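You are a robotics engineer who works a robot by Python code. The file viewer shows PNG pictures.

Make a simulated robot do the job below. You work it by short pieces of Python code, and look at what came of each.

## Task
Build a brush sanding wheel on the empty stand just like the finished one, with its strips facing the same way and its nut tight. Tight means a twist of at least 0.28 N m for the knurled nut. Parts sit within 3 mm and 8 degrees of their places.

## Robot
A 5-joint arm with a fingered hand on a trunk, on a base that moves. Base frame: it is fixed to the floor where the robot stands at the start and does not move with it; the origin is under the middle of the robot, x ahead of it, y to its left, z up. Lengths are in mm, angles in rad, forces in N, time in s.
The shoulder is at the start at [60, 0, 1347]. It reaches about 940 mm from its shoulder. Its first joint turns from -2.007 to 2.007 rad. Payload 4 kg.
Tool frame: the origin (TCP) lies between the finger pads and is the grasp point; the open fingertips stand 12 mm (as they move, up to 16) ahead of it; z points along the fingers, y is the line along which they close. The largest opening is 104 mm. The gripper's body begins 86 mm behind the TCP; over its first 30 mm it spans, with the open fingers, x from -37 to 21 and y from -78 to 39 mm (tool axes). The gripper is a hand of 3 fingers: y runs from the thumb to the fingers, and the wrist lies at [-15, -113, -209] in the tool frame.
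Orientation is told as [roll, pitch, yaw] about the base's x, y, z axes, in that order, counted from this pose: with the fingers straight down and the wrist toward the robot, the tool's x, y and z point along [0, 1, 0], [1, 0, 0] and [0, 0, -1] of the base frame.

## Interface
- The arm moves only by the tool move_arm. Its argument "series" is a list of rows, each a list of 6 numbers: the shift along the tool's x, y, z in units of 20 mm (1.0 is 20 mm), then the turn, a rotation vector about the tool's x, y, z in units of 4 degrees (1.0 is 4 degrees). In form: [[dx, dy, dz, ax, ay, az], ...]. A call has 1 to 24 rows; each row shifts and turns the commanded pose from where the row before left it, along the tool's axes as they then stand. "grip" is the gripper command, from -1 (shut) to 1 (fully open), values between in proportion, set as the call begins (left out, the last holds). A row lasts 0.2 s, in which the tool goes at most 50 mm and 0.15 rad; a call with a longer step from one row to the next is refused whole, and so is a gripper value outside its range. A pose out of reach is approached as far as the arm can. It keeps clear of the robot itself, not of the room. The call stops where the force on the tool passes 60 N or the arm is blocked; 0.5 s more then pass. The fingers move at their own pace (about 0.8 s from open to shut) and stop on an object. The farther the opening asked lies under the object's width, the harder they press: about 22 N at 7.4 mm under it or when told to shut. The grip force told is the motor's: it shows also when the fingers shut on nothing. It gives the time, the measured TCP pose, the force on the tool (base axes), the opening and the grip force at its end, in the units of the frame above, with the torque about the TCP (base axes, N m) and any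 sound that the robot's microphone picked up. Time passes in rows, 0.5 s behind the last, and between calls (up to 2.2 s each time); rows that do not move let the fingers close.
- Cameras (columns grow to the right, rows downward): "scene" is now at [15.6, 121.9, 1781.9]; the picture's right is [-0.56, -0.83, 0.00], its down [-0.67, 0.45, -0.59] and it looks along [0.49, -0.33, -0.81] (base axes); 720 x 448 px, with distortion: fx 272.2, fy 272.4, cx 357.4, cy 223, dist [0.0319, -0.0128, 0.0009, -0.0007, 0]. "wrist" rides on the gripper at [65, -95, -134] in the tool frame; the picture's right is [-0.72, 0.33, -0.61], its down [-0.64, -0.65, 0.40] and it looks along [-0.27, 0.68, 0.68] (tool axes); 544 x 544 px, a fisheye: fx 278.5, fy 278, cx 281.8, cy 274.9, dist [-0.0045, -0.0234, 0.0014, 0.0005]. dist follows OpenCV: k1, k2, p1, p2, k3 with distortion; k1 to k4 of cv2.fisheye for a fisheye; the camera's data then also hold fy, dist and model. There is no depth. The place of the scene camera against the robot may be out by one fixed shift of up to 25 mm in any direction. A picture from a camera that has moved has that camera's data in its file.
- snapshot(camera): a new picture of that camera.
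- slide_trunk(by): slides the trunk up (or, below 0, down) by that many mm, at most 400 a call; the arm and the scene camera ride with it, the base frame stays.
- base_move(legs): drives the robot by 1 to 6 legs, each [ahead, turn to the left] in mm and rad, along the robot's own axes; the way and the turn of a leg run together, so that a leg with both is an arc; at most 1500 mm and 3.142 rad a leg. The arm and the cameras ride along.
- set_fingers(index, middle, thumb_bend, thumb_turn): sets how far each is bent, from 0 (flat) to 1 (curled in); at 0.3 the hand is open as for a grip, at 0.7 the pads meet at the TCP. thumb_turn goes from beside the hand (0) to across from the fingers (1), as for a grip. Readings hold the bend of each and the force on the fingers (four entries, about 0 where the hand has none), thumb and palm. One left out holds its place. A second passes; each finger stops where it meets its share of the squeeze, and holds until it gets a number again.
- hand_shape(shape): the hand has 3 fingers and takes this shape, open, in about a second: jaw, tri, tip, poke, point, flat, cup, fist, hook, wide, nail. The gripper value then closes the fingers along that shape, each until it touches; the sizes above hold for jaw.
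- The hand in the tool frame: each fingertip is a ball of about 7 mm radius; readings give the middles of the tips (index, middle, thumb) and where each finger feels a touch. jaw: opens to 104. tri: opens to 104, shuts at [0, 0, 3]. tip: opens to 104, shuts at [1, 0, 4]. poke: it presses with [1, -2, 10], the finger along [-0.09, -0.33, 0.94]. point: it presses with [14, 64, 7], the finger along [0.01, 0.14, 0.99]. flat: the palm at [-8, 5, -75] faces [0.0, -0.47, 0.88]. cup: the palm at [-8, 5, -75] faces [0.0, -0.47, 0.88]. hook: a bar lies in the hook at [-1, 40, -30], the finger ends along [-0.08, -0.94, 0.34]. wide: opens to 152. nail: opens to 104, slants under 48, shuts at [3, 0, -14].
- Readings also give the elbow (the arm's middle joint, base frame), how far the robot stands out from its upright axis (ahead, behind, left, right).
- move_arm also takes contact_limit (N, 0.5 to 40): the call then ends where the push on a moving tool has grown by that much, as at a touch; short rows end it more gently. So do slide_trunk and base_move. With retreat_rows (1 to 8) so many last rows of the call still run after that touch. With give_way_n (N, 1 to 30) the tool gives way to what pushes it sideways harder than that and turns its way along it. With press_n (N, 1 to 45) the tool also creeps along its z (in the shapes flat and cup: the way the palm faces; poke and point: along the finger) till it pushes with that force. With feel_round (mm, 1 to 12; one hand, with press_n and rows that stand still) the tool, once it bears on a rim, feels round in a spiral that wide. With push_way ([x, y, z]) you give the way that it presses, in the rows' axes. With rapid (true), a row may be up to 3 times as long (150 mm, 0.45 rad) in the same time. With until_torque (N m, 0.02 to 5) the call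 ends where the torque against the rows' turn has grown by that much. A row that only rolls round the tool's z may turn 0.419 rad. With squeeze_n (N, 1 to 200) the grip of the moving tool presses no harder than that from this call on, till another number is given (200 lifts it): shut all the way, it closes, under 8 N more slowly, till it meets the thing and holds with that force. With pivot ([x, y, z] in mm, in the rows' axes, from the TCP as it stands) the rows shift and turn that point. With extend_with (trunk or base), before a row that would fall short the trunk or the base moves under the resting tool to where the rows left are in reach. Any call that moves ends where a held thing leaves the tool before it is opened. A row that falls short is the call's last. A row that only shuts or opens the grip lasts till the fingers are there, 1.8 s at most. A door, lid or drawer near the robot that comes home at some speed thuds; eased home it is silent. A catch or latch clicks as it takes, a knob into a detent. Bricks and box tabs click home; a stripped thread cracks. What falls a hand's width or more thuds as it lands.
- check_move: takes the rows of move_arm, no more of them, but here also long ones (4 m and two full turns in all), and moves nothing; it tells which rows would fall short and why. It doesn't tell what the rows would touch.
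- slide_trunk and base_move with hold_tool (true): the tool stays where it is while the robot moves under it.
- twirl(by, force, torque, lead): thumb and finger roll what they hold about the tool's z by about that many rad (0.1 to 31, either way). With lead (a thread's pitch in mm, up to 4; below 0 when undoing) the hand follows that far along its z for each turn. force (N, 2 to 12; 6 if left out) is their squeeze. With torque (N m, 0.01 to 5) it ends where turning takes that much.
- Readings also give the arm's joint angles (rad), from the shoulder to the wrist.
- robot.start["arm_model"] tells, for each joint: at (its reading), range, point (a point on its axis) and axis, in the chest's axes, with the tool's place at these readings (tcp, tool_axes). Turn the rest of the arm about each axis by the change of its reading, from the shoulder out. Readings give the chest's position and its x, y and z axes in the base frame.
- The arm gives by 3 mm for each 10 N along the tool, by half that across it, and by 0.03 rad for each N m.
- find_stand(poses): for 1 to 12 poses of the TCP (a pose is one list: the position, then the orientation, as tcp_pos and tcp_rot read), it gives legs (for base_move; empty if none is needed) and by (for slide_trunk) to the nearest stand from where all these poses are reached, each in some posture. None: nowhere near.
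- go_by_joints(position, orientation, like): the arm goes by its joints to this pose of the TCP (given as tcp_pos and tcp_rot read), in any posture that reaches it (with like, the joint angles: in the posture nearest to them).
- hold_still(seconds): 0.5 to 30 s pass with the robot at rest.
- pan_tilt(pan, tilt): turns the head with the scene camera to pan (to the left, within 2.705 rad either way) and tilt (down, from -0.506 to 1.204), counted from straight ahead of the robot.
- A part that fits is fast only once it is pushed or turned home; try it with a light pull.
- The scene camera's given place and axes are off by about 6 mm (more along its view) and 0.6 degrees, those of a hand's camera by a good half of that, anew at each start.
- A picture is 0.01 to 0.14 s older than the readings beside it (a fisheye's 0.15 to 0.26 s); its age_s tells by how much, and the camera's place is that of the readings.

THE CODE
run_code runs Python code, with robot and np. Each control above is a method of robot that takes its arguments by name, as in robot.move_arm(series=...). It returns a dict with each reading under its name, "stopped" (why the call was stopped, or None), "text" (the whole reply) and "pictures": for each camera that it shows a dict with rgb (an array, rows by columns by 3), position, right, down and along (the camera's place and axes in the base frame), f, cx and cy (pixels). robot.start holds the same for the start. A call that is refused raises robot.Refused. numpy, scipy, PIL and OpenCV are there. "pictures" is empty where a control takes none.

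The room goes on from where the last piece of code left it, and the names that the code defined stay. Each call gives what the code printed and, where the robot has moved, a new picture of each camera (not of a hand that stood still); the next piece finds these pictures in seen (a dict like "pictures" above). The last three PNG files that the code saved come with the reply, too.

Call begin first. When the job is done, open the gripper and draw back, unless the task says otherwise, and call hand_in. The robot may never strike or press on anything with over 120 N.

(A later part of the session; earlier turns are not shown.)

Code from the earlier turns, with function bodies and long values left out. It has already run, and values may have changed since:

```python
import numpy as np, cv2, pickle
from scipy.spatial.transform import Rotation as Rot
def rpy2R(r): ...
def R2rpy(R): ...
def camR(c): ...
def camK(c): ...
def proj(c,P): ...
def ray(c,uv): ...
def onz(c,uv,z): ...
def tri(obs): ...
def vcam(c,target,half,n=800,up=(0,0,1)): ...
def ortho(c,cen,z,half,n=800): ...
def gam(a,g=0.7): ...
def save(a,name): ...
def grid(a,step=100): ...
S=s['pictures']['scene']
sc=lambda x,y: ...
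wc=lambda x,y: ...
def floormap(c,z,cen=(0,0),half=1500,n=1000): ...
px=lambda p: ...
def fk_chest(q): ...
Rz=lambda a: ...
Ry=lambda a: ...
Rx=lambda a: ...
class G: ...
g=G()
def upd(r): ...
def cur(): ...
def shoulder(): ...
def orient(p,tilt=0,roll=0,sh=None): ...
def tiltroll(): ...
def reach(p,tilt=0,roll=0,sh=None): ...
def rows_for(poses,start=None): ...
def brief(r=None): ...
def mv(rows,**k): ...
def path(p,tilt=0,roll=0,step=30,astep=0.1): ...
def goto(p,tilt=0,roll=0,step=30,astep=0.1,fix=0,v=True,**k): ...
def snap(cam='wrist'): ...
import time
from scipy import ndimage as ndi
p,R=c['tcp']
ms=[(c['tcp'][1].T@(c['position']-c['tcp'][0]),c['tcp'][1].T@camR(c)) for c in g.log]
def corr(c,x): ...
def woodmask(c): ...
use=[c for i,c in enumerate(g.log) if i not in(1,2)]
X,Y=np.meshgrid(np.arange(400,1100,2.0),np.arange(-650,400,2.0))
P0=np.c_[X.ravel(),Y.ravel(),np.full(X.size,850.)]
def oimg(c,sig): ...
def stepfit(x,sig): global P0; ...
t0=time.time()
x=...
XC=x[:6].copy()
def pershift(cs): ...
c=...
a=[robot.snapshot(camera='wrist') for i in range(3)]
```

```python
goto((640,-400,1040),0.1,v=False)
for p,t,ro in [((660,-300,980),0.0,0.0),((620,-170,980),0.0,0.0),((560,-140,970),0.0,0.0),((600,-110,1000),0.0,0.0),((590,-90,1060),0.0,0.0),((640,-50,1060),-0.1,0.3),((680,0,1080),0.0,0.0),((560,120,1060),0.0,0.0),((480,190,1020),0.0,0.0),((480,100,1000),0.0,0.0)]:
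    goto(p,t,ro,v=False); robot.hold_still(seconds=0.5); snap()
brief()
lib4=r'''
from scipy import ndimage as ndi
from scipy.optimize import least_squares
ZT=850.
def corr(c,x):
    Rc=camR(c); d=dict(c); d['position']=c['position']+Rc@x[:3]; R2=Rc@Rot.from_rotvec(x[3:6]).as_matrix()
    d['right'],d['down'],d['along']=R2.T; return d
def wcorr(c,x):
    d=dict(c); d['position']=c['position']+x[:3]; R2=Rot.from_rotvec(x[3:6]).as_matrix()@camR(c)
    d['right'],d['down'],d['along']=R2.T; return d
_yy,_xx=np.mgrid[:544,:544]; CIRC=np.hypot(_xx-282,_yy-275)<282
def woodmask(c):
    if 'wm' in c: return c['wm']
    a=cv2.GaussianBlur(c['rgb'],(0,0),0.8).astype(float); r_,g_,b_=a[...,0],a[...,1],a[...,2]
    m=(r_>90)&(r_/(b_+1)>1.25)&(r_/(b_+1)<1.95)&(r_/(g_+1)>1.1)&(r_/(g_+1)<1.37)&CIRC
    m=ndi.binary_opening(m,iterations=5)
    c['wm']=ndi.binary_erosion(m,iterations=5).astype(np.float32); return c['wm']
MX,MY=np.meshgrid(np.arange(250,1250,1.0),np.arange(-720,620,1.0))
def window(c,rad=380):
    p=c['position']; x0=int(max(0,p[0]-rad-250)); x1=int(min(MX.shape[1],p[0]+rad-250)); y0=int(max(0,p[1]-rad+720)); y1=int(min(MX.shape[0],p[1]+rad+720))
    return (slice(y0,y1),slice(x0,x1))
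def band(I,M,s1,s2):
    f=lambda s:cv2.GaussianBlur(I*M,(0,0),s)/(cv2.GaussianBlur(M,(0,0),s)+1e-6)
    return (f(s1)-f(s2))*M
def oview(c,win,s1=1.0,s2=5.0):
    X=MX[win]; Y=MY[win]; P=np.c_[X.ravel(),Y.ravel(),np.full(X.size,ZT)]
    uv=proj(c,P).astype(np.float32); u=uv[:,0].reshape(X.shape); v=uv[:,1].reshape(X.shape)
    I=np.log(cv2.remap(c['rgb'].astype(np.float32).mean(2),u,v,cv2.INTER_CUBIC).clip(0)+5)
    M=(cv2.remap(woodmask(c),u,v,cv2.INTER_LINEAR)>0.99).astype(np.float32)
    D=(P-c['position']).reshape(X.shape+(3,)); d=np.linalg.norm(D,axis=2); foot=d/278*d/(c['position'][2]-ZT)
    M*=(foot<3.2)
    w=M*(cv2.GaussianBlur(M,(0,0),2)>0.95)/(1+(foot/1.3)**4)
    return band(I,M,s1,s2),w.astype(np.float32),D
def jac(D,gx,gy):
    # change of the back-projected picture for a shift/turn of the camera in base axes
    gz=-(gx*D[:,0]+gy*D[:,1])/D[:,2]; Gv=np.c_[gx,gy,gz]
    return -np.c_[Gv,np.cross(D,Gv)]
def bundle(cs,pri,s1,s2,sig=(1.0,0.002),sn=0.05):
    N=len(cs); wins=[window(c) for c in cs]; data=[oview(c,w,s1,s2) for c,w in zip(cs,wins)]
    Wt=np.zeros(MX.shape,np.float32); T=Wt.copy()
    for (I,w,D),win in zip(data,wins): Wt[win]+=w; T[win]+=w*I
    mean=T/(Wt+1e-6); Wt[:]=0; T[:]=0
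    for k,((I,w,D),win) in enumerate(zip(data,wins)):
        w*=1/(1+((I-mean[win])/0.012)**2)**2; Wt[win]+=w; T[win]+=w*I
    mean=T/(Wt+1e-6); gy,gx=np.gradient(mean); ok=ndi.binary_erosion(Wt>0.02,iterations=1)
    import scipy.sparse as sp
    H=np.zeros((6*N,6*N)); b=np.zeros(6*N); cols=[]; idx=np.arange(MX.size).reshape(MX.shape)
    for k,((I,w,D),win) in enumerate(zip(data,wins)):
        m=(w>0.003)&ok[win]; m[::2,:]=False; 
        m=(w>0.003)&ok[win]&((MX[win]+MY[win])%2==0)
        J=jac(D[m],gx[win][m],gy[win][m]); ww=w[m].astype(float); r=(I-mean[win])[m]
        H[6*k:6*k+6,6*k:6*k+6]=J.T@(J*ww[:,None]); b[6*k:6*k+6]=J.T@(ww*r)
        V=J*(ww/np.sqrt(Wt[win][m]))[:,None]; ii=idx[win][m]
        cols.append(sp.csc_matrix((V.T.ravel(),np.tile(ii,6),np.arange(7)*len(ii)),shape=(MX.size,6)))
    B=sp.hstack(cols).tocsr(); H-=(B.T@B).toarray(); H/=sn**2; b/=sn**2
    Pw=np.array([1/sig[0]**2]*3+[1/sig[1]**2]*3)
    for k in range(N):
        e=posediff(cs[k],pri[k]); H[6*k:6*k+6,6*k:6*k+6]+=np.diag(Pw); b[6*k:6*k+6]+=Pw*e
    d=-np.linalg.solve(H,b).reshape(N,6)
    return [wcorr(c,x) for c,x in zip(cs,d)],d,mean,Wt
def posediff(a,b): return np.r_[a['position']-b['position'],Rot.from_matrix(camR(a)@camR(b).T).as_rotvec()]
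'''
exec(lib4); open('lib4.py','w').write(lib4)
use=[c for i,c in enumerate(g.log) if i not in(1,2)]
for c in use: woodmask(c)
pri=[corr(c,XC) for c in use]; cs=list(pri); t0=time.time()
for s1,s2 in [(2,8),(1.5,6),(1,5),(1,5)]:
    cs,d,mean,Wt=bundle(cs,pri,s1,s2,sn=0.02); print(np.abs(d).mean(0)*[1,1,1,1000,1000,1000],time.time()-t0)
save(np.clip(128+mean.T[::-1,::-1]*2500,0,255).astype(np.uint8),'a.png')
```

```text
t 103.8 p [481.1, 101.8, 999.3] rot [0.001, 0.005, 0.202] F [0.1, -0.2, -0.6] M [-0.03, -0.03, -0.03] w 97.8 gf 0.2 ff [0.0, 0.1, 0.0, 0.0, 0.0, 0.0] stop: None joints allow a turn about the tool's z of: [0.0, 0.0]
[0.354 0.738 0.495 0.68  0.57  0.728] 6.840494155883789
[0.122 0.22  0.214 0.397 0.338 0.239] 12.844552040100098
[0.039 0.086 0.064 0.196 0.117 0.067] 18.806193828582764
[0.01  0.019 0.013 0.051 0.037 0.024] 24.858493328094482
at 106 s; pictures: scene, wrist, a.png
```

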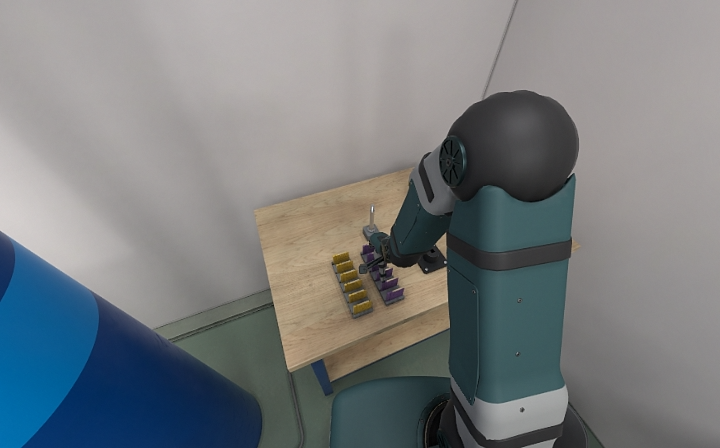

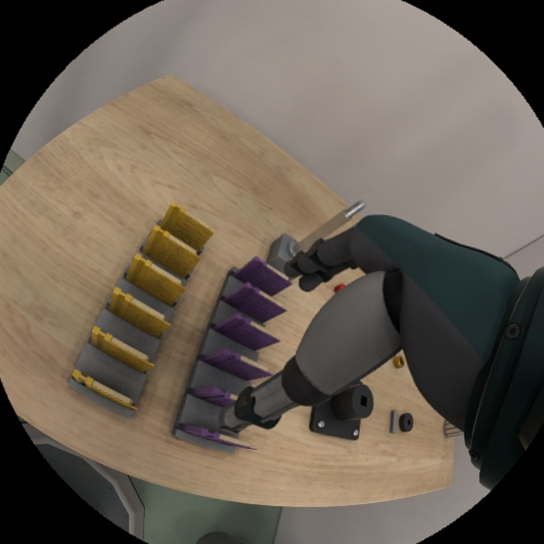

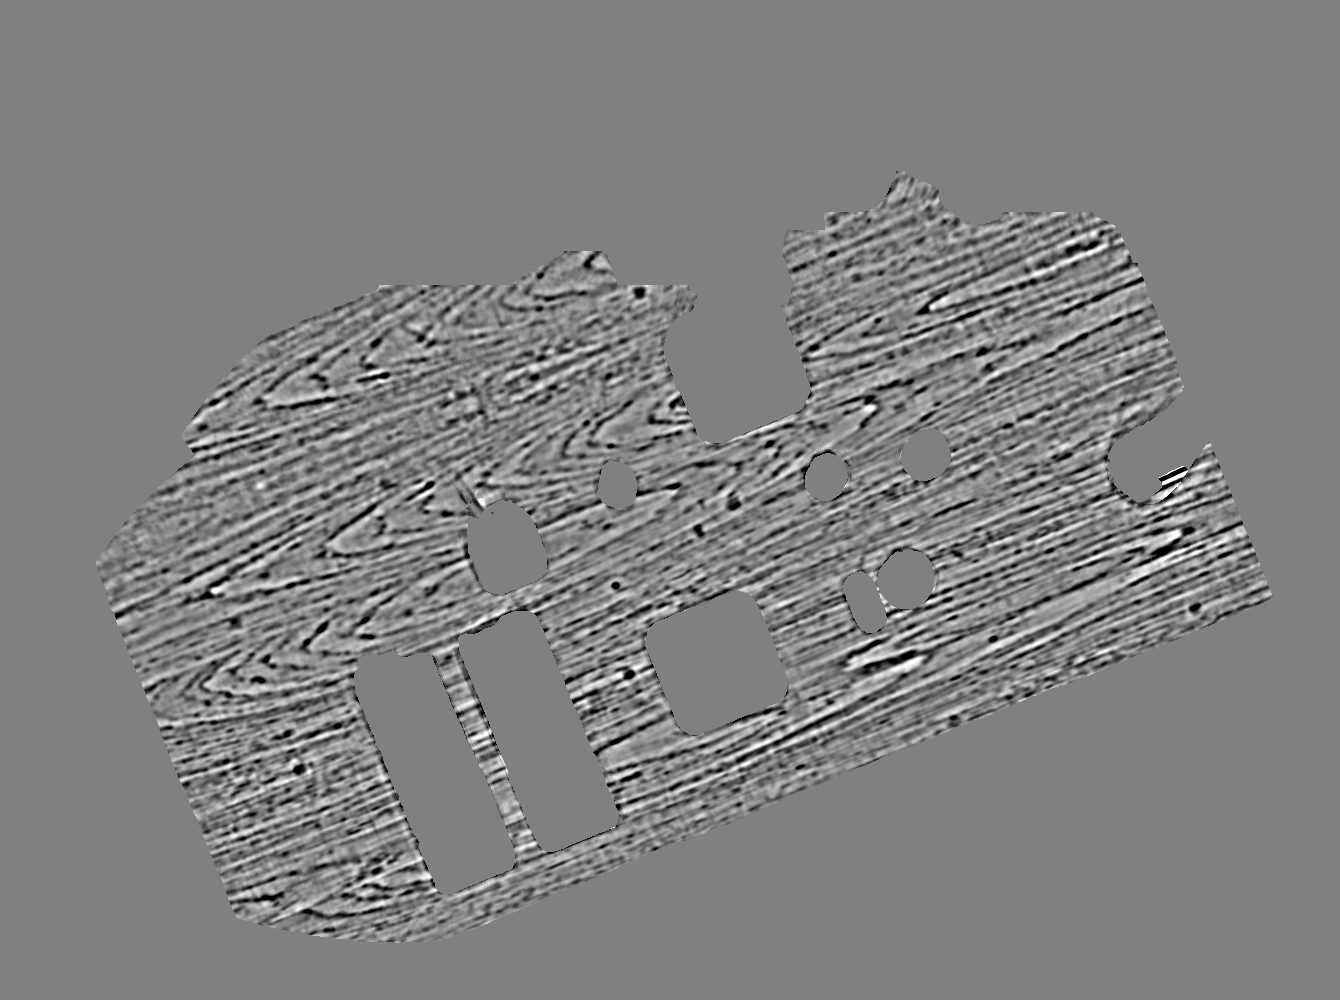

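```python
_,_,MAPC,WC=bundle(cs,pri,2.5,10,sn=0.02)
cs,d,MAPF,WF=bundle(cs,pri,1,5,sn=0.02)
def fk(rd):
    p,R=fk_chest(rd['joint angles']); A=np.array(rd['chest axes'],float).T
    return np.array(rd['chest position'])+A@p, A@R
A1=np.array([np.r_[c['tcp'][1].T@(c['position']-c['tcp'][0]),1000*Rot.from_matrix(c['tcp'][1].T@camR(c)@ms[0][1].T).as_rotvec()] for c in cs])
A2=np.array([np.r_[fk(c['rd'])[1].T@(c['position']-fk(c['rd'])[0]),1000*Rot.from_matrix(fk(c['rd'])[1].T@camR(c)@ms[0][1].T).as_rotvec()] for c in cs])
A3=np.array([posediff(a,b) for a,b in zip(cs,pri)])*[1,1,1,1000,1000,1000]
print(A1.mean(0),A1.std(0)); print(A2.mean(0),A2.std(0)); print(A3.mean(0),A3.std(0))
print(np.c_[A1,A3].round(1))
MP=A1.mean(0)[:3]; MR=Rot.from_rotvec(A1.mean(0)[3:]/1000).as_matrix()@ms[0][1]
lib5=r'''
def locate(c,v=False,off=None):
    woodmask(c); pr=corr(c,XC); d=pr if off is None else wcorr(pr,off); Pw=np.array([1/1.5**2]*3+[1/0.003**2]*3); win=window(d)
    for M_,W_,s1,s2,n in [(MAPC,WC,2.5,10,3),(MAPF,WF,1,5,4)]:
        mean=M_[win]; gy,gx=np.gradient(mean); ok=ndi.binary_erosion(W_[win]>0.1,iterations=2)
        for i in range(n):
            I,w,D=oview(d,win,s1,s2); m=ok&(w>0.01); r=(I-mean)[m]; ww=w[m]/(1+(r/0.012)**2)**2
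            J=jac(D[m],gx[m],gy[m]); H=J.T@(J*ww[:,None])/0.02**2; b=J.T@(ww*r)/0.02**2
            H+=np.diag(Pw); b+=Pw*posediff(d,pr); x=-np.linalg.solve(H,b); d=wcorr(d,x)
            if np.abs(x[:3]).max()<0.02: break
    d['ncc']=(ww*I[m]*mean[m]).sum()/np.sqrt((ww*I[m]**2).sum()*(ww*mean[m]**2).sum())
    Rt=camR(d)@MR.T; d['vt']=(d['position']-Rt@MP,Rt); d['sd']=np.sqrt(np.diag(np.linalg.inv(H)))
    if v: print('loc ncc %.2f'%d['ncc'],'n',int(ww.sum()),'d',(posediff(d,pr)*[1,1,1,1e3,1e3,1e3]).round(1),'tcp',d['vt'][0].round(2),R2rpy(Rt))
    return d
def look(v=True):
    upd(robot.hold_still(seconds=0.5)); d=locate(snap(),v); g.c=d; g.log[-1]=d; return d
'''
exec(lib5); open('lib5.py','w').write(lib5)
t0=time.time(); d=locate(use[5],True); print(posediff(d,cs[5]),d['sd'],time.time()-t0)
pickle.dump(dict(MAPC=MAPC,WC=WC,MAPF=MAPF,WF=WF,XC=XC,MP=MP,MR=MR,cs=cs),open('map.pkl','wb'))
```

```text
[  64.667  -97.025 -135.689   -9.917    5.82    -1.77 ] [1.359 1.027 0.927 2.155 1.403 1.28 ]
[  65.204  -97.247 -135.048   -9.52     5.873   -1.851] [1.556 0.71  0.645 1.959 1.043 0.994]
[-0.008 -0.002 -0.626  0.558 -0.015  0.121] [0.567 1.203 0.607 1.132 1.23  1.125]
[[  65.1  -96.9 -136.1   -3.6    3.7   -0.    -0.2   -0.3    0.5    3.2    4.1   -2.1]
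 [  63.9  -97.6 -136.    -9.     4.5   -3.7    0.2   -0.9   -0.2   -0.9   -0.4   -1.8]
 [  64.8  -96.8 -134.1   -5.8    6.3   -0.9    0.2    0.3   -1.4    0.6    0.6    1.2]
 [  65.   -97.6 -135.1  -10.5    6.6   -2.    -0.1    0.8   -0.8    0.6   -0.9    0.9]
 [  64.2  -98.4 -135.4  -10.2    8.1   -3.3    0.8    1.2   -0.9    1.8    0.7    0.8]
 [  66.7  -96.9 -135.9  -10.     5.5   -2.5   -0.6    1.4   -0.1   -0.2    0.9   -0.4]
 [  60.6  -96.5 -137.2  -10.2    5.5   -2.    -0.2   -1.5   -0.7    1.4   -2.3    1.2]
 [  63.8  -96.6 -136.8  -10.     6.2   -1.8   -0.8   -0.2   -0.8    0.5    0.2    0.1]
 [  65.3  -97.9 -136.8  -11.     5.1   -0.2   -0.2    1.2    0.3   -0.5   -1.7    0.2]
 [  62.8  -94.7 -134.7  -10.8    3.7   -1.8    0.4   -1.2   -0.3    0.4    0.    -0.8]
 [  65.3  -95.3 -137.1  -13.1    3.2   -1.8    0.9   -2.2    0.1    0.7   -1.2    0.5]
 [  62.9  -96.2 -136.1  -14.4    3.8    0.8    0.7   -2.2   -1.    -1.7   -0.4   -1.8]
 [  64.4  -96.4 -135.3  -10.4    6.    -1.1    0.3   -1.9   -1.4   -0.5   -0.5   -1.8]
 [  64.3  -95.7 -134.    -8.1    6.8    0.1   -0.9   -0.    -1.1    0.7    0.7    0.5]
 [  64.3  -97.4 -134.3  -10.     7.1   -2.9    0.7   -0.8   -1.2    0.9   -0.8    0.3]
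 [  65.2  -98.5 -136.   -10.1    6.4   -1.7    0.3    0.7   -1.9    2.1    0.9   -0.1]
 [  65.2  -96.2 -135.9   -9.7    5.3   -0.9    0.     1.2   -0.4    1.1    0.2    0.2]
 [  64.8  -97.1 -135.8   -9.1    5.5   -4.4    0.3    0.    -1.1    2.     0.1    1.5]
 [  65.   -97.8 -136.   -10.1    6.2   -1.6    0.3    0.5    0.3   -0.5    0.     1.6]
 [  65.9  -98.6 -136.4  -11.4    6.9   -3.4   -0.8    1.7   -0.4   -0.3   -1.2    1.8]
 [  67.2  -96.7 -135.9   -8.5    8.8   -2.5   -1.     1.3   -0.6    1.5    0.3    0.7]
 [  66.   -98.6 -134.3  -11.9    6.6   -1.2   -0.4    0.9   -0.5   -0.7    0.4   -0.1]]
loc ncc 0.98 n 8102 d [-0.6  1.5 -0.1 -0.4  0.9 -0.5] tcp [559.79  61.62 991.43] [ 0.    -0.5    0.089]
[-0.014  0.081  0.009 -0.    -0.    -0.   ] [0.104 0.16  0.17  0.    0.001 0.   ] 1.5453455448150635
at 106 s; pictures: none, as the robot has not moved
```

```python
for i,c in enumerate(cs): print(i,c['position'].round(0),end='; ')
def tile(ims,nc=3):
    ims=list(ims)
    while len(ims)%nc: ims.append(np.zeros_like(ims[0]))
    return np.vstack([np.hstack(ims[i:i+nc]) for i in range(0,len(ims),nc)])
save(tile([grid(gam(ortho(cs[i],(585,-97),898,50,500),0.5)) for i in (2,13,14,15,7,16)]),'a.png')
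save(tile([grid(gam(vcam(cs[i],(695,115,930),100,600)['rgb'],0.8)) for i in (3,4,5,15,17,18)]),'b.png')
save(tile([grid(gam(ortho(cs[i],(730,-250),856,120,600),0.8)) for i in (0,1,8,9,12,13)]),'c.png')
```

```text
0 [ 700. -154. 1102.]; 1 [ 620. -121. 1144.]; 2 [ 523.  -60. 1135.]; 3 [ 431.   53. 1156.]; 4 [ 419.  100. 1135.]; 5 [ 404.  113. 1064.]; 6 [ 520. -123. 1213.]; 7 [ 557. -118. 1193.]; 8 [ 541. -144. 1135.]; 9 [ 640. -266. 1127.]; 10 [ 659. -313. 1126.]; 11 [ 608. -439. 1127.]; 12 [ 605. -195. 1118.]; 13 [ 549.  -76. 1113.]; 14 [ 488.  -51. 1104.]; 15 [ 519.  -25. 1135.]; 16 [ 505.   -7. 1195.]; 17 [ 583.   18. 1214.]; 18 [ 585.   69. 1217.]; 19 [ 451.  164. 1198.]; 20 [ 363.  215. 1157.]; 21 [ 372.  147. 1134.];
at 106 s; pictures: a.png, b.png, c.png
```

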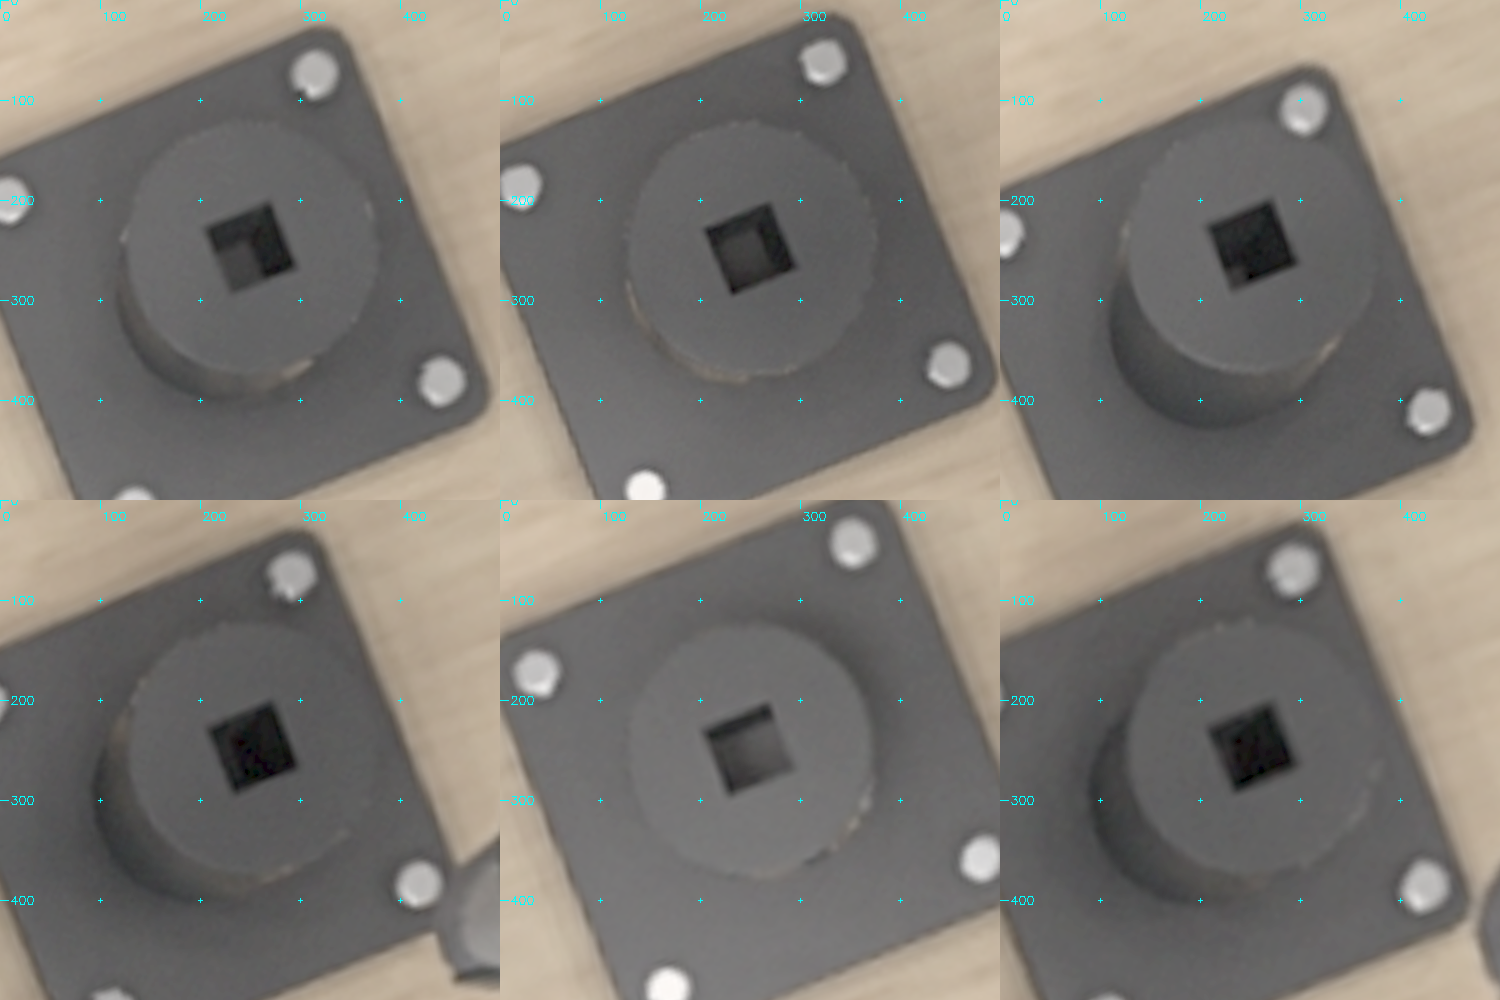

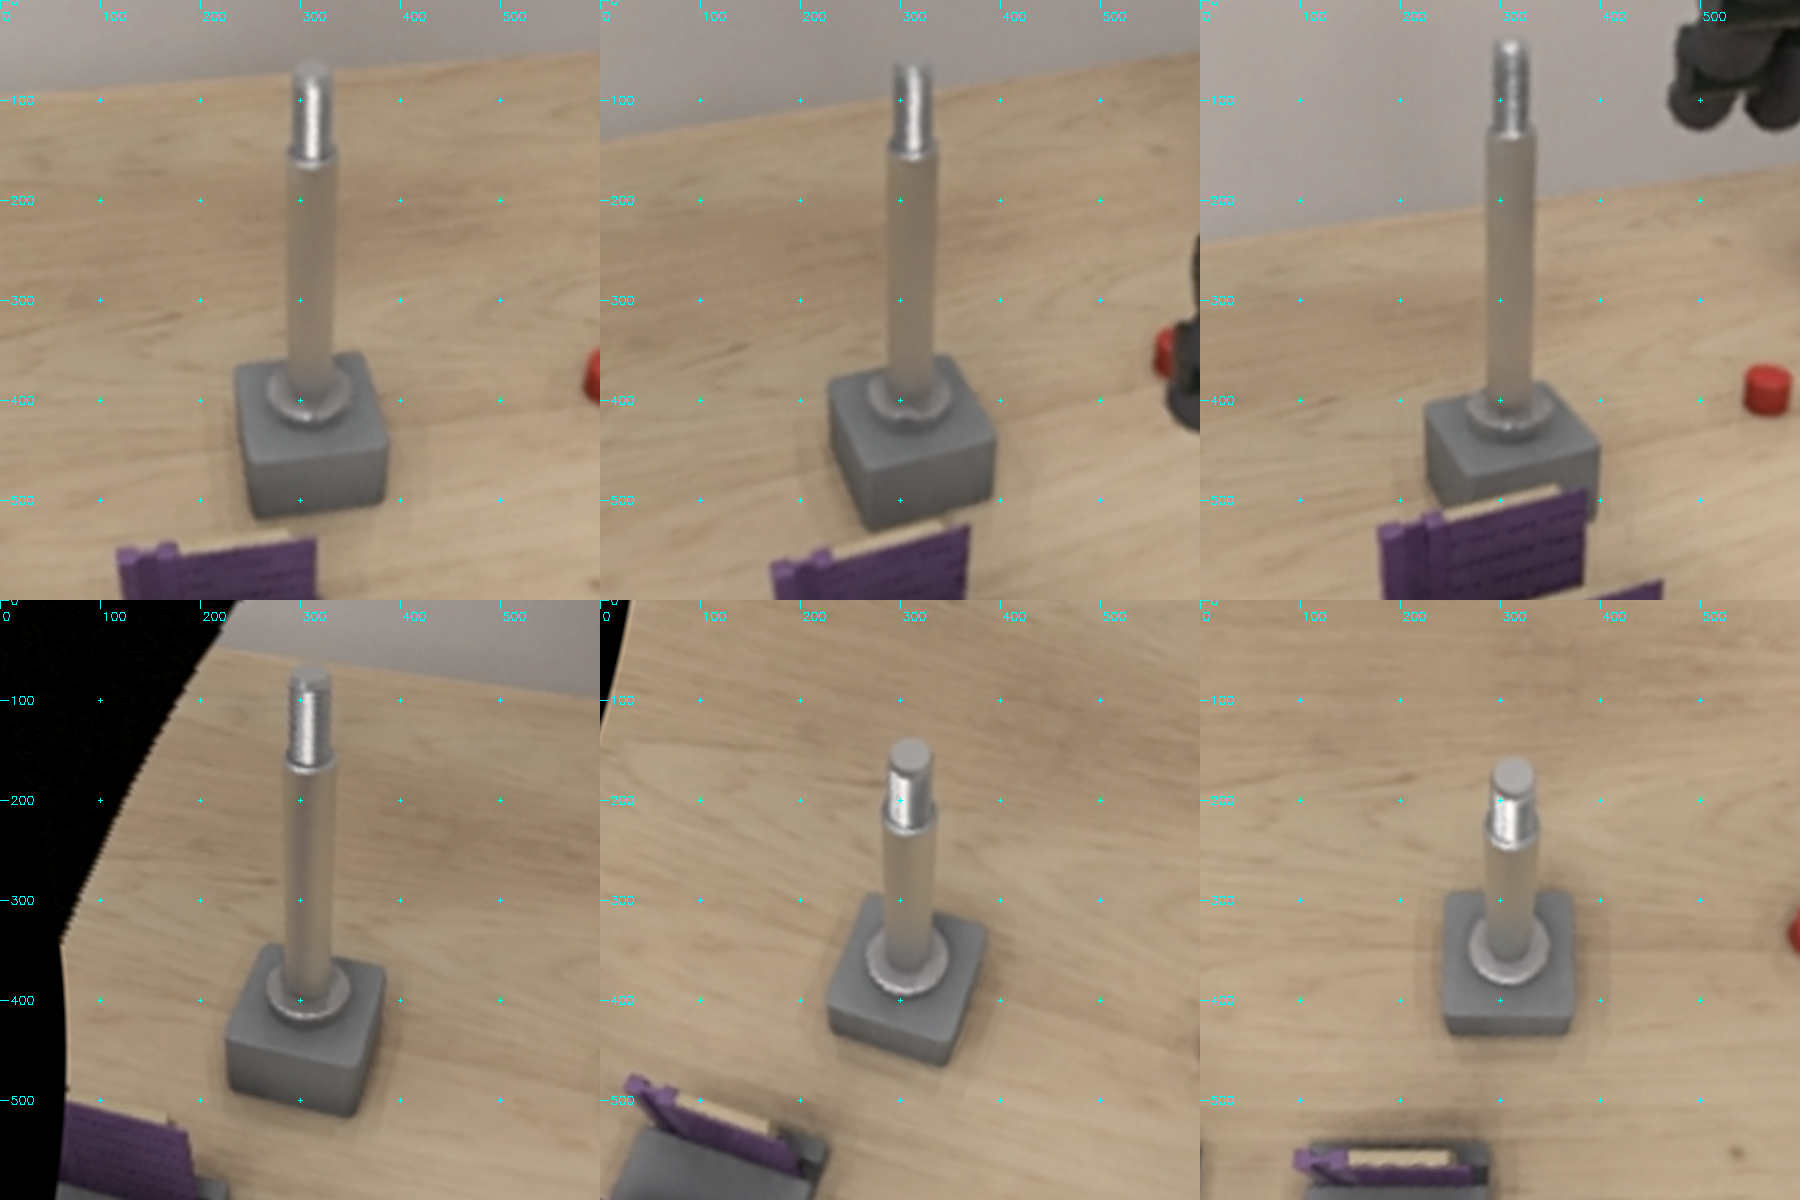

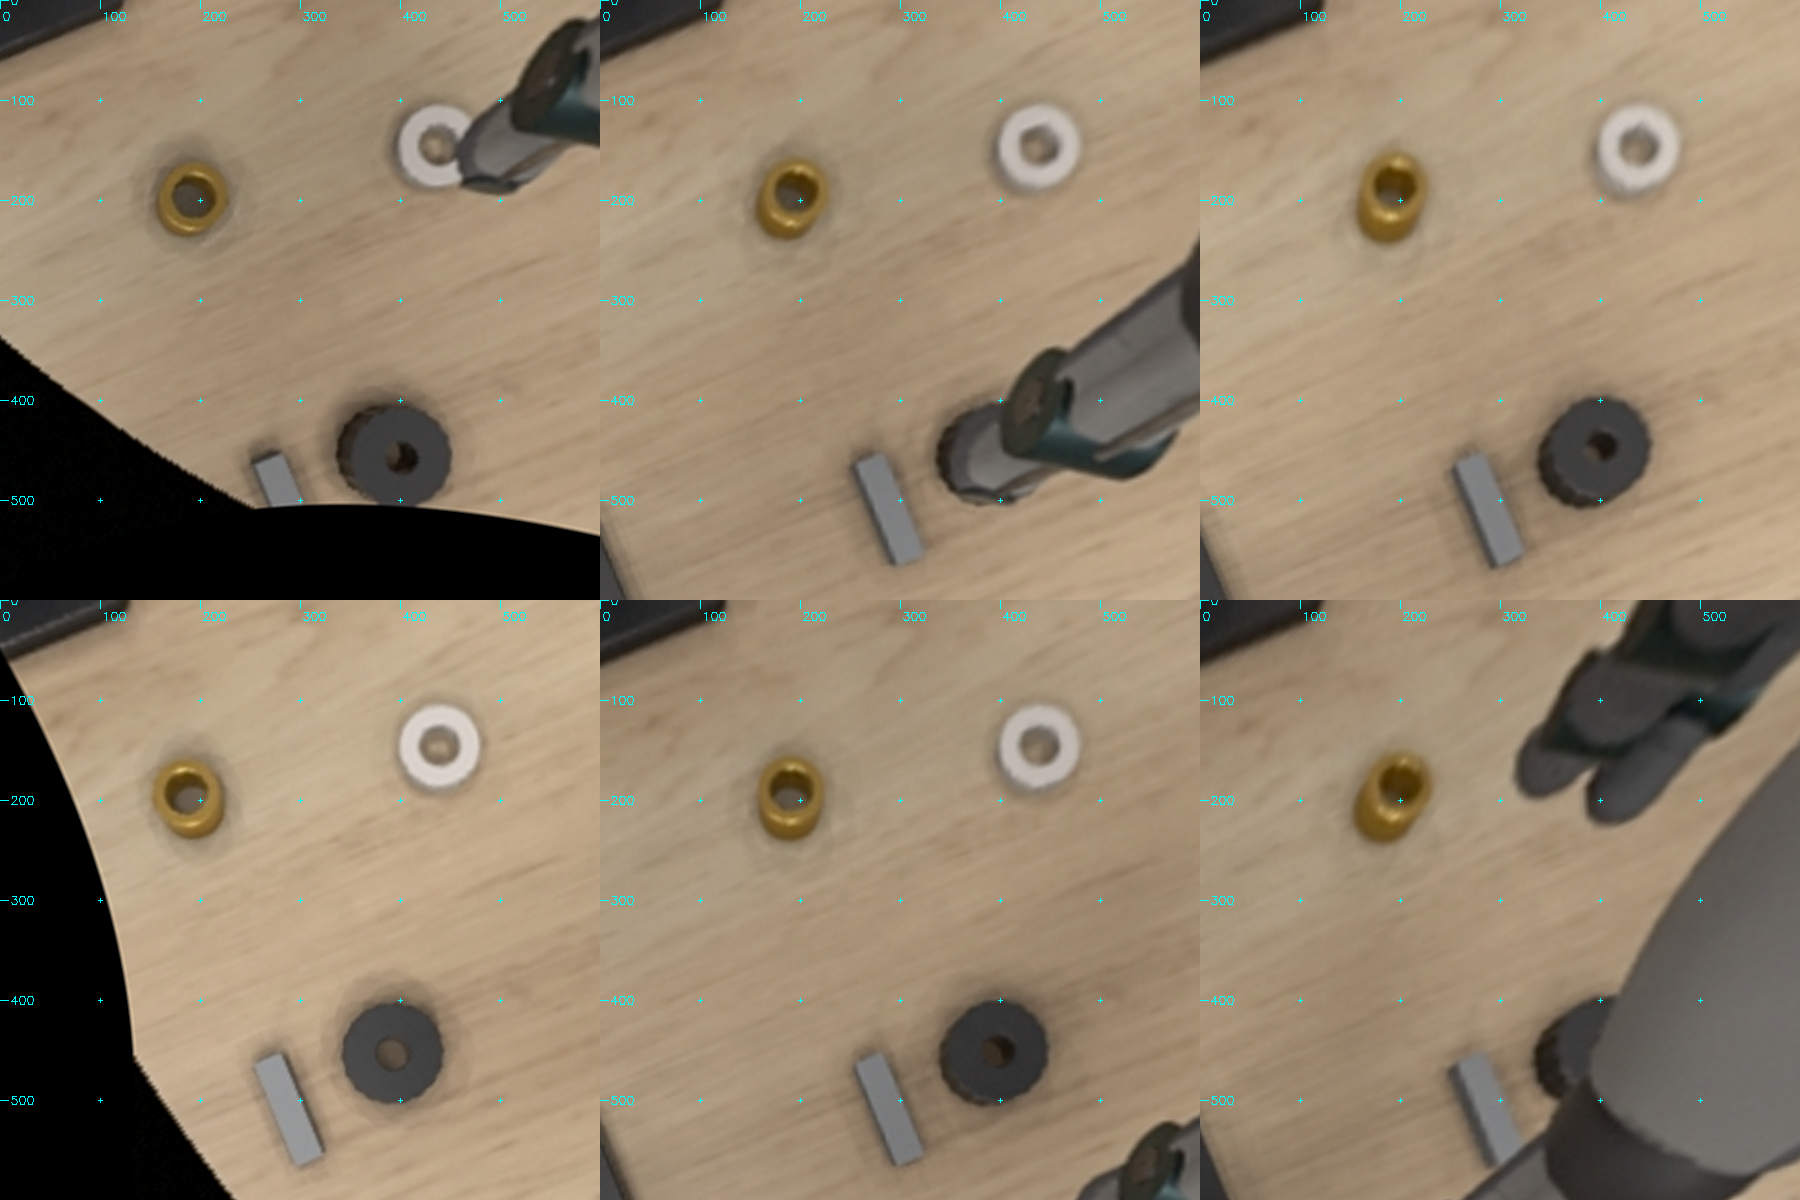

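```python
lib6=r'''
def circ(c0,r,n=36,a0=0,a1=2*np.pi,Rm=None):
    a=a0+(a1-a0)*(np.arange(n)+0.5)/n; P=r*np.c_[np.cos(a),np.sin(a),0*a]; T=np.c_[-np.sin(a),np.cos(a),0*a]
    if Rm is not None: P=P@Rm.T; T=T@Rm.T
    return np.array(c0,float)+P,T
def seg(a,b,n=8,m=0.12):
    a=np.array(a,float); b=np.array(b,float); u=m+(1-2*m)*(np.arange(n)+0.5)/n
    return a+u[:,None]*(b-a),np.tile((b-a)/np.linalg.norm(b-a),(n,1))
def cat(L): return np.vstack([l[0] for l in L]),np.vstack([l[1] for l in L])
def sil(cam,a,b,r,n=8,m=0.1):
    a=np.array(a,float); b=np.array(b,float); ax=(b-a)/np.linalg.norm(b-a); v=cam['position']-a; v-=ax*(v@ax); D=np.linalg.norm(v); v/=D; s_=np.cross(ax,v)
    k=min(r/D,0.99); o=[r*(k*v+sg*np.sqrt(1-k*k)*s_) for sg in(1,-1)]
    return cat([seg(a+q,b+q,n,m) for q in o])
def arc(cam,c0,r,near=True,n=18,w=1.35,Rm=None):
    v=cam['position']-np.array(c0,float)
    if Rm is not None: v=Rm.T@v
    a=np.arctan2(v[1],v[0])+(0 if near else np.pi); return circ(c0,r,n,a-w,a+w,Rm)
def cylm(cam,x,y,z0,z1,r,ri=None):
    L=[circ((x,y,z1),r),arc(cam,(x,y,z0),r)]
    if z1-z0>9: L.append(sil(cam,(x,y,z0),(x,y,z1),r,4))
    if ri is not None: L.append(circ((x,y,z1),ri,24))
    return cat(L)
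def cylout(cam,x,y,z0,z1,r):
    return cat([arc(cam,(x,y,z1),r,False),arc(cam,(x,y,z0),r),sil(cam,(x,y,z0),(x,y,z1),r,4)])
def edges(c,P,T,rng,feat=None):
    if feat is None: img=c.setdefault('_f',np.sqrt(c['rgb'].astype(np.float32))*16)
    else: img=feat(c)
    uv=proj(c,P); t=proj(c,P+0.1*T)-uv; t/=np.linalg.norm(t,axis=1)[:,None]+1e-12; n=np.c_[-t[:,1],t[:,0]]
    s=np.arange(-rng-0.5,rng+0.51,0.125); pr=0
    for o in(-0.7,0,0.7):
        Q=(uv[:,None,:]+s[None,:,None]*n[:,None,:]+o*t[:,None,:]).astype(np.float32)
        pr=pr+cv2.remap(img,Q[...,0],Q[...,1],cv2.INTER_CUBIC).reshape(len(P),len(s),-1)/3
    gr=np.linalg.norm(ndi.gaussian_filter1d(pr,2.5,axis=1,order=1,mode='nearest'),axis=2)*8
    sc=gr*np.exp(-0.5*(s/(rng*0.9))**2); pk=(gr>=np.roll(gr,1,1))&(gr>=np.roll(gr,-1,1)); sc=sc*pk; sc[:,:4]=0; sc[:,-4:]=0
    k=sc.argmax(1).clip(1,len(s)-2); i=np.arange(len(P)); a,b,d=gr[i,k-1],gr[i,k],gr[i,k+1]
    off=s[k]+0.125*np.clip(0.5*(a-d)/(a-2*b+d-1e-9),-1,1); st=b*(sc[i,k]>0)
    st*=(np.hypot(uv[:,0]-282,uv[:,1]-275)<286)&(uv.min(1)>3)&(uv.max(1)<540)
    return uv+off[:,None]*n,n,st
def efit(model,x0,cams,rngs=(4,2.5,1.5,1.2),free=None,v=True,feat=None,prior=None,smin=3):
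    x=np.array(x0,float); free=list(range(len(x))) if free is None else list(free); xp=x.copy()
    for rng in rngs:
        E=[edges(c,*model(x,c),rng,feat) for c in cams]
        def res(y,raw=False):
            xx=x.copy(); xx[free]=y; o=[((proj(c,model(xx,c)[0])-e[0])*e[1]).sum(1)*np.sqrt(np.clip((e[2]-smin)/10,0,1)) for c,e in zip(cams,E)]
            if prior is not None: o.append((xx-xp)[free]/np.array(prior,float)[free]*0.3)
            return np.hstack(o)
        so=least_squares(res,x[free],loss='cauchy',f_scale=max(0.25,rng/5),x_scale='jac'); x[free]=so.x
    rr=res(so.x); nz=rr[rr!=0]
    if v: print('fit',x.round(3),'med %.2f in %.2f n %d'%(np.median(np.abs(nz)),(np.abs(nz)<0.5).mean(),len(nz)))
    return x
def show(c,cen,half,models=(),n=600,gm=0.75,up=(0,0,1)):
    v=vcam(c,cen,half,n,up); a=np.ascontiguousarray(gam(v['rgb'],gm))
    for k,P in enumerate(models):
        for u in proj(v,P): cv2.circle(a,(int(round(u[0]*16)),int(round(u[1]*16))),20,[(255,0,0),(0,255,0),(0,255,255),(255,0,255)][k%4],-1,cv2.LINE_AA,4)
    return a
def tile(ims,nc=3):
    ims=list(ims)
    while len(ims)%nc: ims.append(np.zeros_like(ims[0]))
    return np.vstack([np.hstack(ims[i:i+nc]) for i in range(0,len(ims),nc)])
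def sqm(x,y,z,a,w,n=6,h=None):
    h=w if h is None else h; C=[np.array([x,y,z])+Rz(a)@np.array([i*w/2,j*h/2,0]) for i,j in[(1,1),(-1,1),(-1,-1),(1,-1)]]
    return cat([seg(C[i],C[(i+1)%4],n) for i in range(4)])
'''
exec(lib6); open('lib6.py','w').write(lib6)
out=[]
m=lambda x,c:sqm(*x); HOLE=efit(m,[585.5,-97.3,899,0.38,14],[cs[i] for i in(2,13,14,15,16,6,3)],rngs=(2,1.5,1.2)); out.append(show(cs[14],HOLE[:3],30,[m(HOLE,0)[0]],500))
m=lambda x,c:cylm(c,x[0],x[1],850,x[2],x[3],x[4])
SPC=efit(m,[769,-206,864,13,9],[cs[i] for i in(0,1,8,9,12,13)]); out.append(show(cs[12],SPC[:3],30,[m(SPC,cs[12])[0]],500))
WSH=efit(m,[791,-305.5,855,16,8.5],[cs[i] for i in(1,8,9,12,10)]); out.append(show(cs[12],WSH[:3],30,[m(WSH,cs[12])[0]],500))
NUT=efit(m,[669,-287,865,20,6],[cs[i] for i in(0,8,9,12,6,7)]); out.append(show(cs[12],NUT[:3],30,[m(NUT,cs[12])[0]],500))
m2=lambda x,c:cylout(c,x[0],x[1],850,x[2],x[3])
CAP=efit(m2,[762,3,866,9],[cs[i] for i in(1,2,3,15,16,17,8)]); out.append(show(cs[17],CAP[:3],30,[m2(CAP,cs[17])[0]],500))
print(tri([(cs[9],(122,671-544)),(cs[10],(568-544,791-544))]),tri([(cs[9],(183,698-544)),(cs[10],(633-544,781-544))]),tri([(cs[11],(146,225)),(cs[10],(823-544,856-544))]))
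save(tile(out),'a.png')
```

```text
fit [584.987 -96.767 900.072   0.395  13.893] med 0.15 in 0.98 n 168
Traceback (most recent call last):
  File "code17", line 69, in <module>
    SPC=efit(m,[769,-206,864,13,9],[cs[i] for i in(0,1,8,9,12,13)]); out.append(show(cs[12],SPC[:3],30,[m(SPC,cs[12])[0]],500))
ValueError: operands could not be broadcast together with shapes (78,2) (86,2)
at 106 s; pictures: none, as the robot has not moved
```

```python
lib6=lib6.replace("    if z1-z0>9: L.append(sil(cam,(x,y,z0),(x,y,z1),r,4))\n","    L.append(sil(cam,(x,y,z0),(x,y,z1),r,2))\n"); exec(lib6); open('lib6.py','w').write(lib6)
out=out[:1]
m=lambda x,c:cylm(c,x[0],x[1],850,x[2],x[3],x[4])
SPC=efit(m,[768.5,-205.5,862,13,9],[cs[i] for i in(0,1,8,9,12,13)],rngs=(2.5,1.5,1.2)); out.append(show(cs[12],SPC[:3],30,[m(SPC,cs[12])[0]],500))
WSH=efit(m,[791,-305.5,855,16,8.5],[cs[i] for i in(1,8,9,12,10)],rngs=(2.5,1.5,1.2)); out.append(show(cs[12],WSH[:3],30,[m(WSH,cs[12])[0]],500))
NUT=efit(m,[669,-287,865,20,6],[cs[i] for i in(0,8,9,12,6,7)],rngs=(2.5,1.5,1.2)); out.append(show(cs[12],NUT[:3],30,[m(NUT,cs[12])[0]],500))
m2=lambda x,c:cylout(c,x[0],x[1],850,x[2],x[3])
CAP=efit(m2,[762,3,866,9],[cs[i] for i in(1,2,3,15,16,17,8)]); out.append(show(cs[17],CAP[:3],30,[m2(CAP,cs[17])[0]],500))
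print(tri([(cs[9],(122,671-544)),(cs[10],(568-544,791-544))]),tri([(cs[9],(183,698-544)),(cs[10],(633-544,781-544))]),tri([(cs[11],(146,225)),(cs[10],(823-544,856-544))]))
save(tile(out),'a.png')
```

```text
fit [ 769.874 -205.977  862.416   13.124    8.259] med 0.24 in 0.82 n 491
fit [ 792.062 -305.694  855.682   15.991    8.09 ] med 0.13 in 0.84 n 400
fit [ 668.358 -286.769  862.048   19.667    6.052] med 0.25 in 0.79 n 482
fit [761.199   1.854 864.475   9.41 ] med 0.13 in 0.98 n 308
(array([1096.449, -234.324,  846.345]), [array([-0.,  0.]), array([-0., -0.])]) (array([1075.127, -362.008,  853.434]), [array([-0. ,  0.1]), array([-0. , -0.1])]) (array([ 784.572, -526.411,  909.576]), [array([-0.1,  0.3]), array([-0. , -0.3])])
at 106 s; pictures: a.png
```

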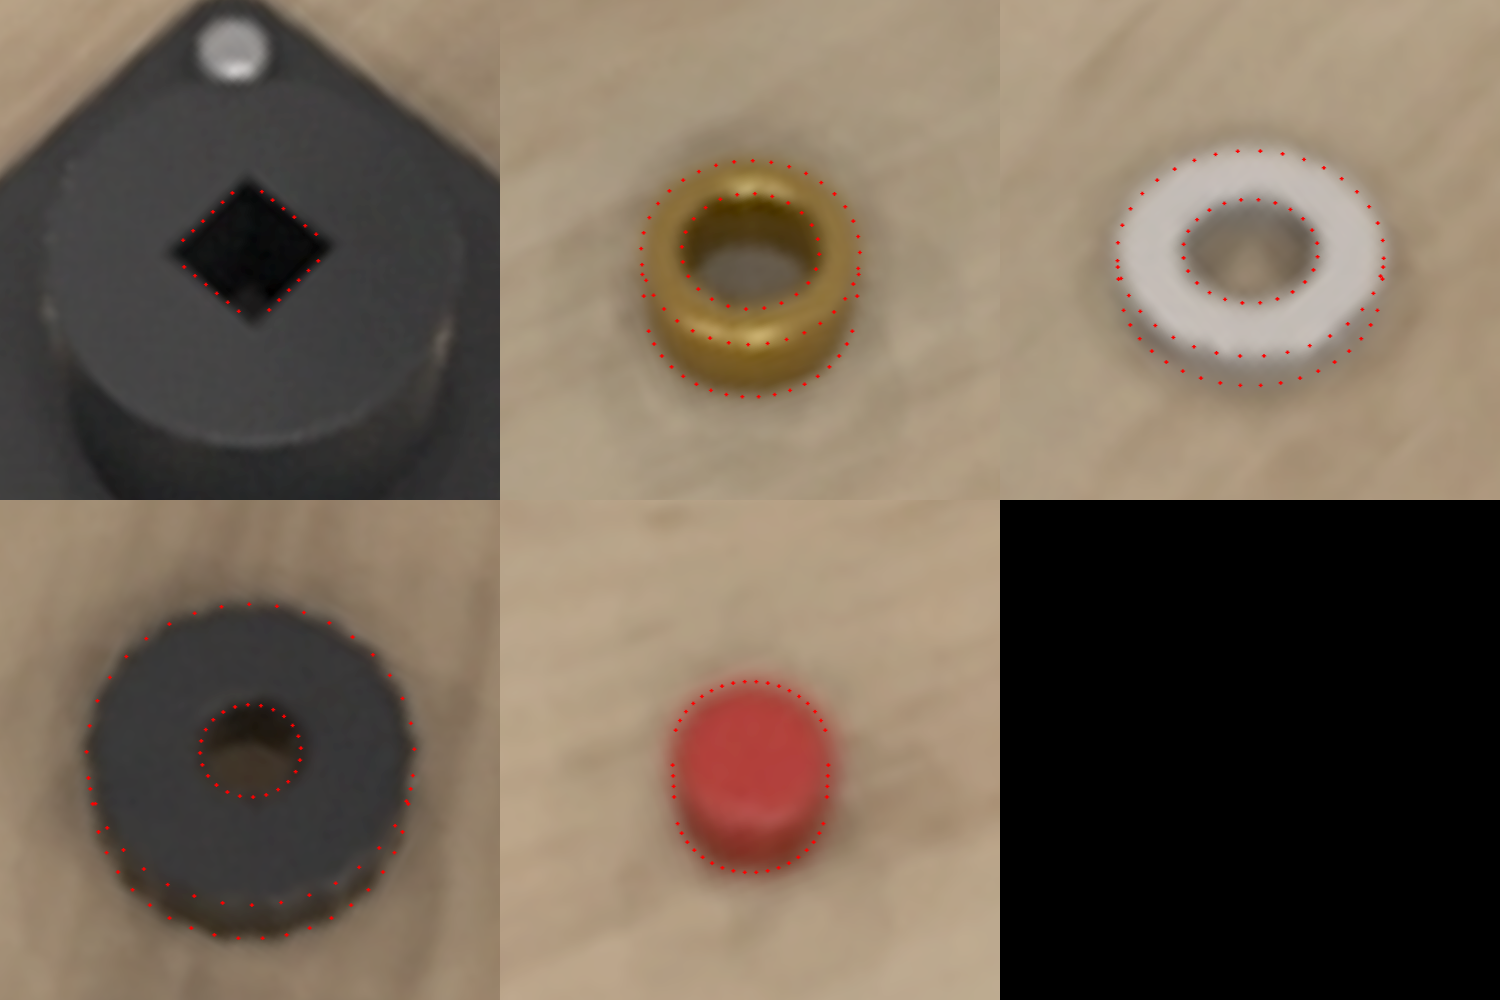

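```python
out=[]
def spm(x,c):
    b=np.array([x[0],x[1],x[4]]); t=np.array([x[2],x[3],x[5]]); ax=(t-b)/np.linalg.norm(t-b); s_=t-ax*x[6]
    return cat([sil(c,b+ax*8,s_,x[7],12),sil(c,s_,t,x[8],5),circ(t,x[8],16),arc(c,s_,x[7]),arc(c,b,x[9])])
VS=[cs[i] for i in (3,4,5,15,17,18,16,19)]
vv=[vcam(cs[i],(695,115,930),100,600) for i in (5,18,15)]
print(tri([(vv[0],(312,44)),(vv[1],(313,175)),(vv[2],(310,80))]),tri([(vv[0],(309,408)),(vv[1],(309,346)),(vv[2],(308,388))]))
SP=efit(spm,[696,112,696,112,888,1018,30,8,6,13],VS,rngs=(3,2,1.5,1.2))
out+= [show(cs[i],(696,112,950),90,[spm(SP,cs[i])[0]]) for i in (5,18)]
HUB=efit(m,[784.5,-526,910,25,8.3],[cs[i] for i in(10,11)],rngs=(2.5,1.5,1.2)); out.append(show(cs[11],HUB[:3]-[0,0,20],55,[m(HUB,cs[11])[0]]))
m3=lambda x,c:cylout(c,x[0],x[1],850,858,x[2])
F1=efit(m3,[1076,-361,26],[cs[i] for i in(9,10,11,0,12)]); F2=efit(m3,[1088,-232,26],[cs[i] for i in(9,10,8)])
out.append(show(cs[9],(F1[0],F1[1],854),50,[m3(F1,cs[9])[0]])); out.append(show(cs[9],(F2[0],F2[1],854),50,[m3(F2,cs[9])[0]]))
cm=corr(g.log[1],XC); vv=[vcam(corr(g.log[i],XC),(920,-121,930),120,1000) for i in (0,1,2)]
print(tri([(vv[0],(446,107)),(cs[6],(119,121)),(cs[7],(792-544,64)),(cs[8],(1373-1088,90))]))
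save(tile(out),'a.png')
print('bin',tri([(cs[6],(345,465)),(cs[7],(794-544,482)),(S,(457,299))]))
```

```text
(array([ 695.255,  111.536, 1013.237]), [array([-0.3,  1.4]), array([0.2, 1.5]), array([ 0.6, -2.5])]) (array([695.311, 111.647, 888.121]), [array([ 0.5, -0.3]), array([-0.4, -0.6]), array([-0.2,  0.6])])
fit [ 694.899  111.565  695.127  111.562  889.082 1014.767   25.19     7.892    5.033   14.702] med 0.18 in 0.81 n 669
fit [ 784.502 -526.049  910.863   25.591    7.91 ] med 0.16 in 0.83 n 143
fit [1073.368 -361.752   28.614] med 0.10 in 0.98 n 200
fit [1084.812 -235.736   28.849] med 0.11 in 0.92 n 131
(array([ 874.595, -118.285, 1038.497]), [array([-7. ,  9.9]), array([-0.9, -0.2]), array([ 0.3, -0. ]), array([1.5, 1.1])])
bin (array([ 165.331, -654.201,  256.926]), [array([ 1.1, -1.5]), array([1.7, 0.9]), array([-1.6,  1.7])])
at 106 s; pictures: a.png
```

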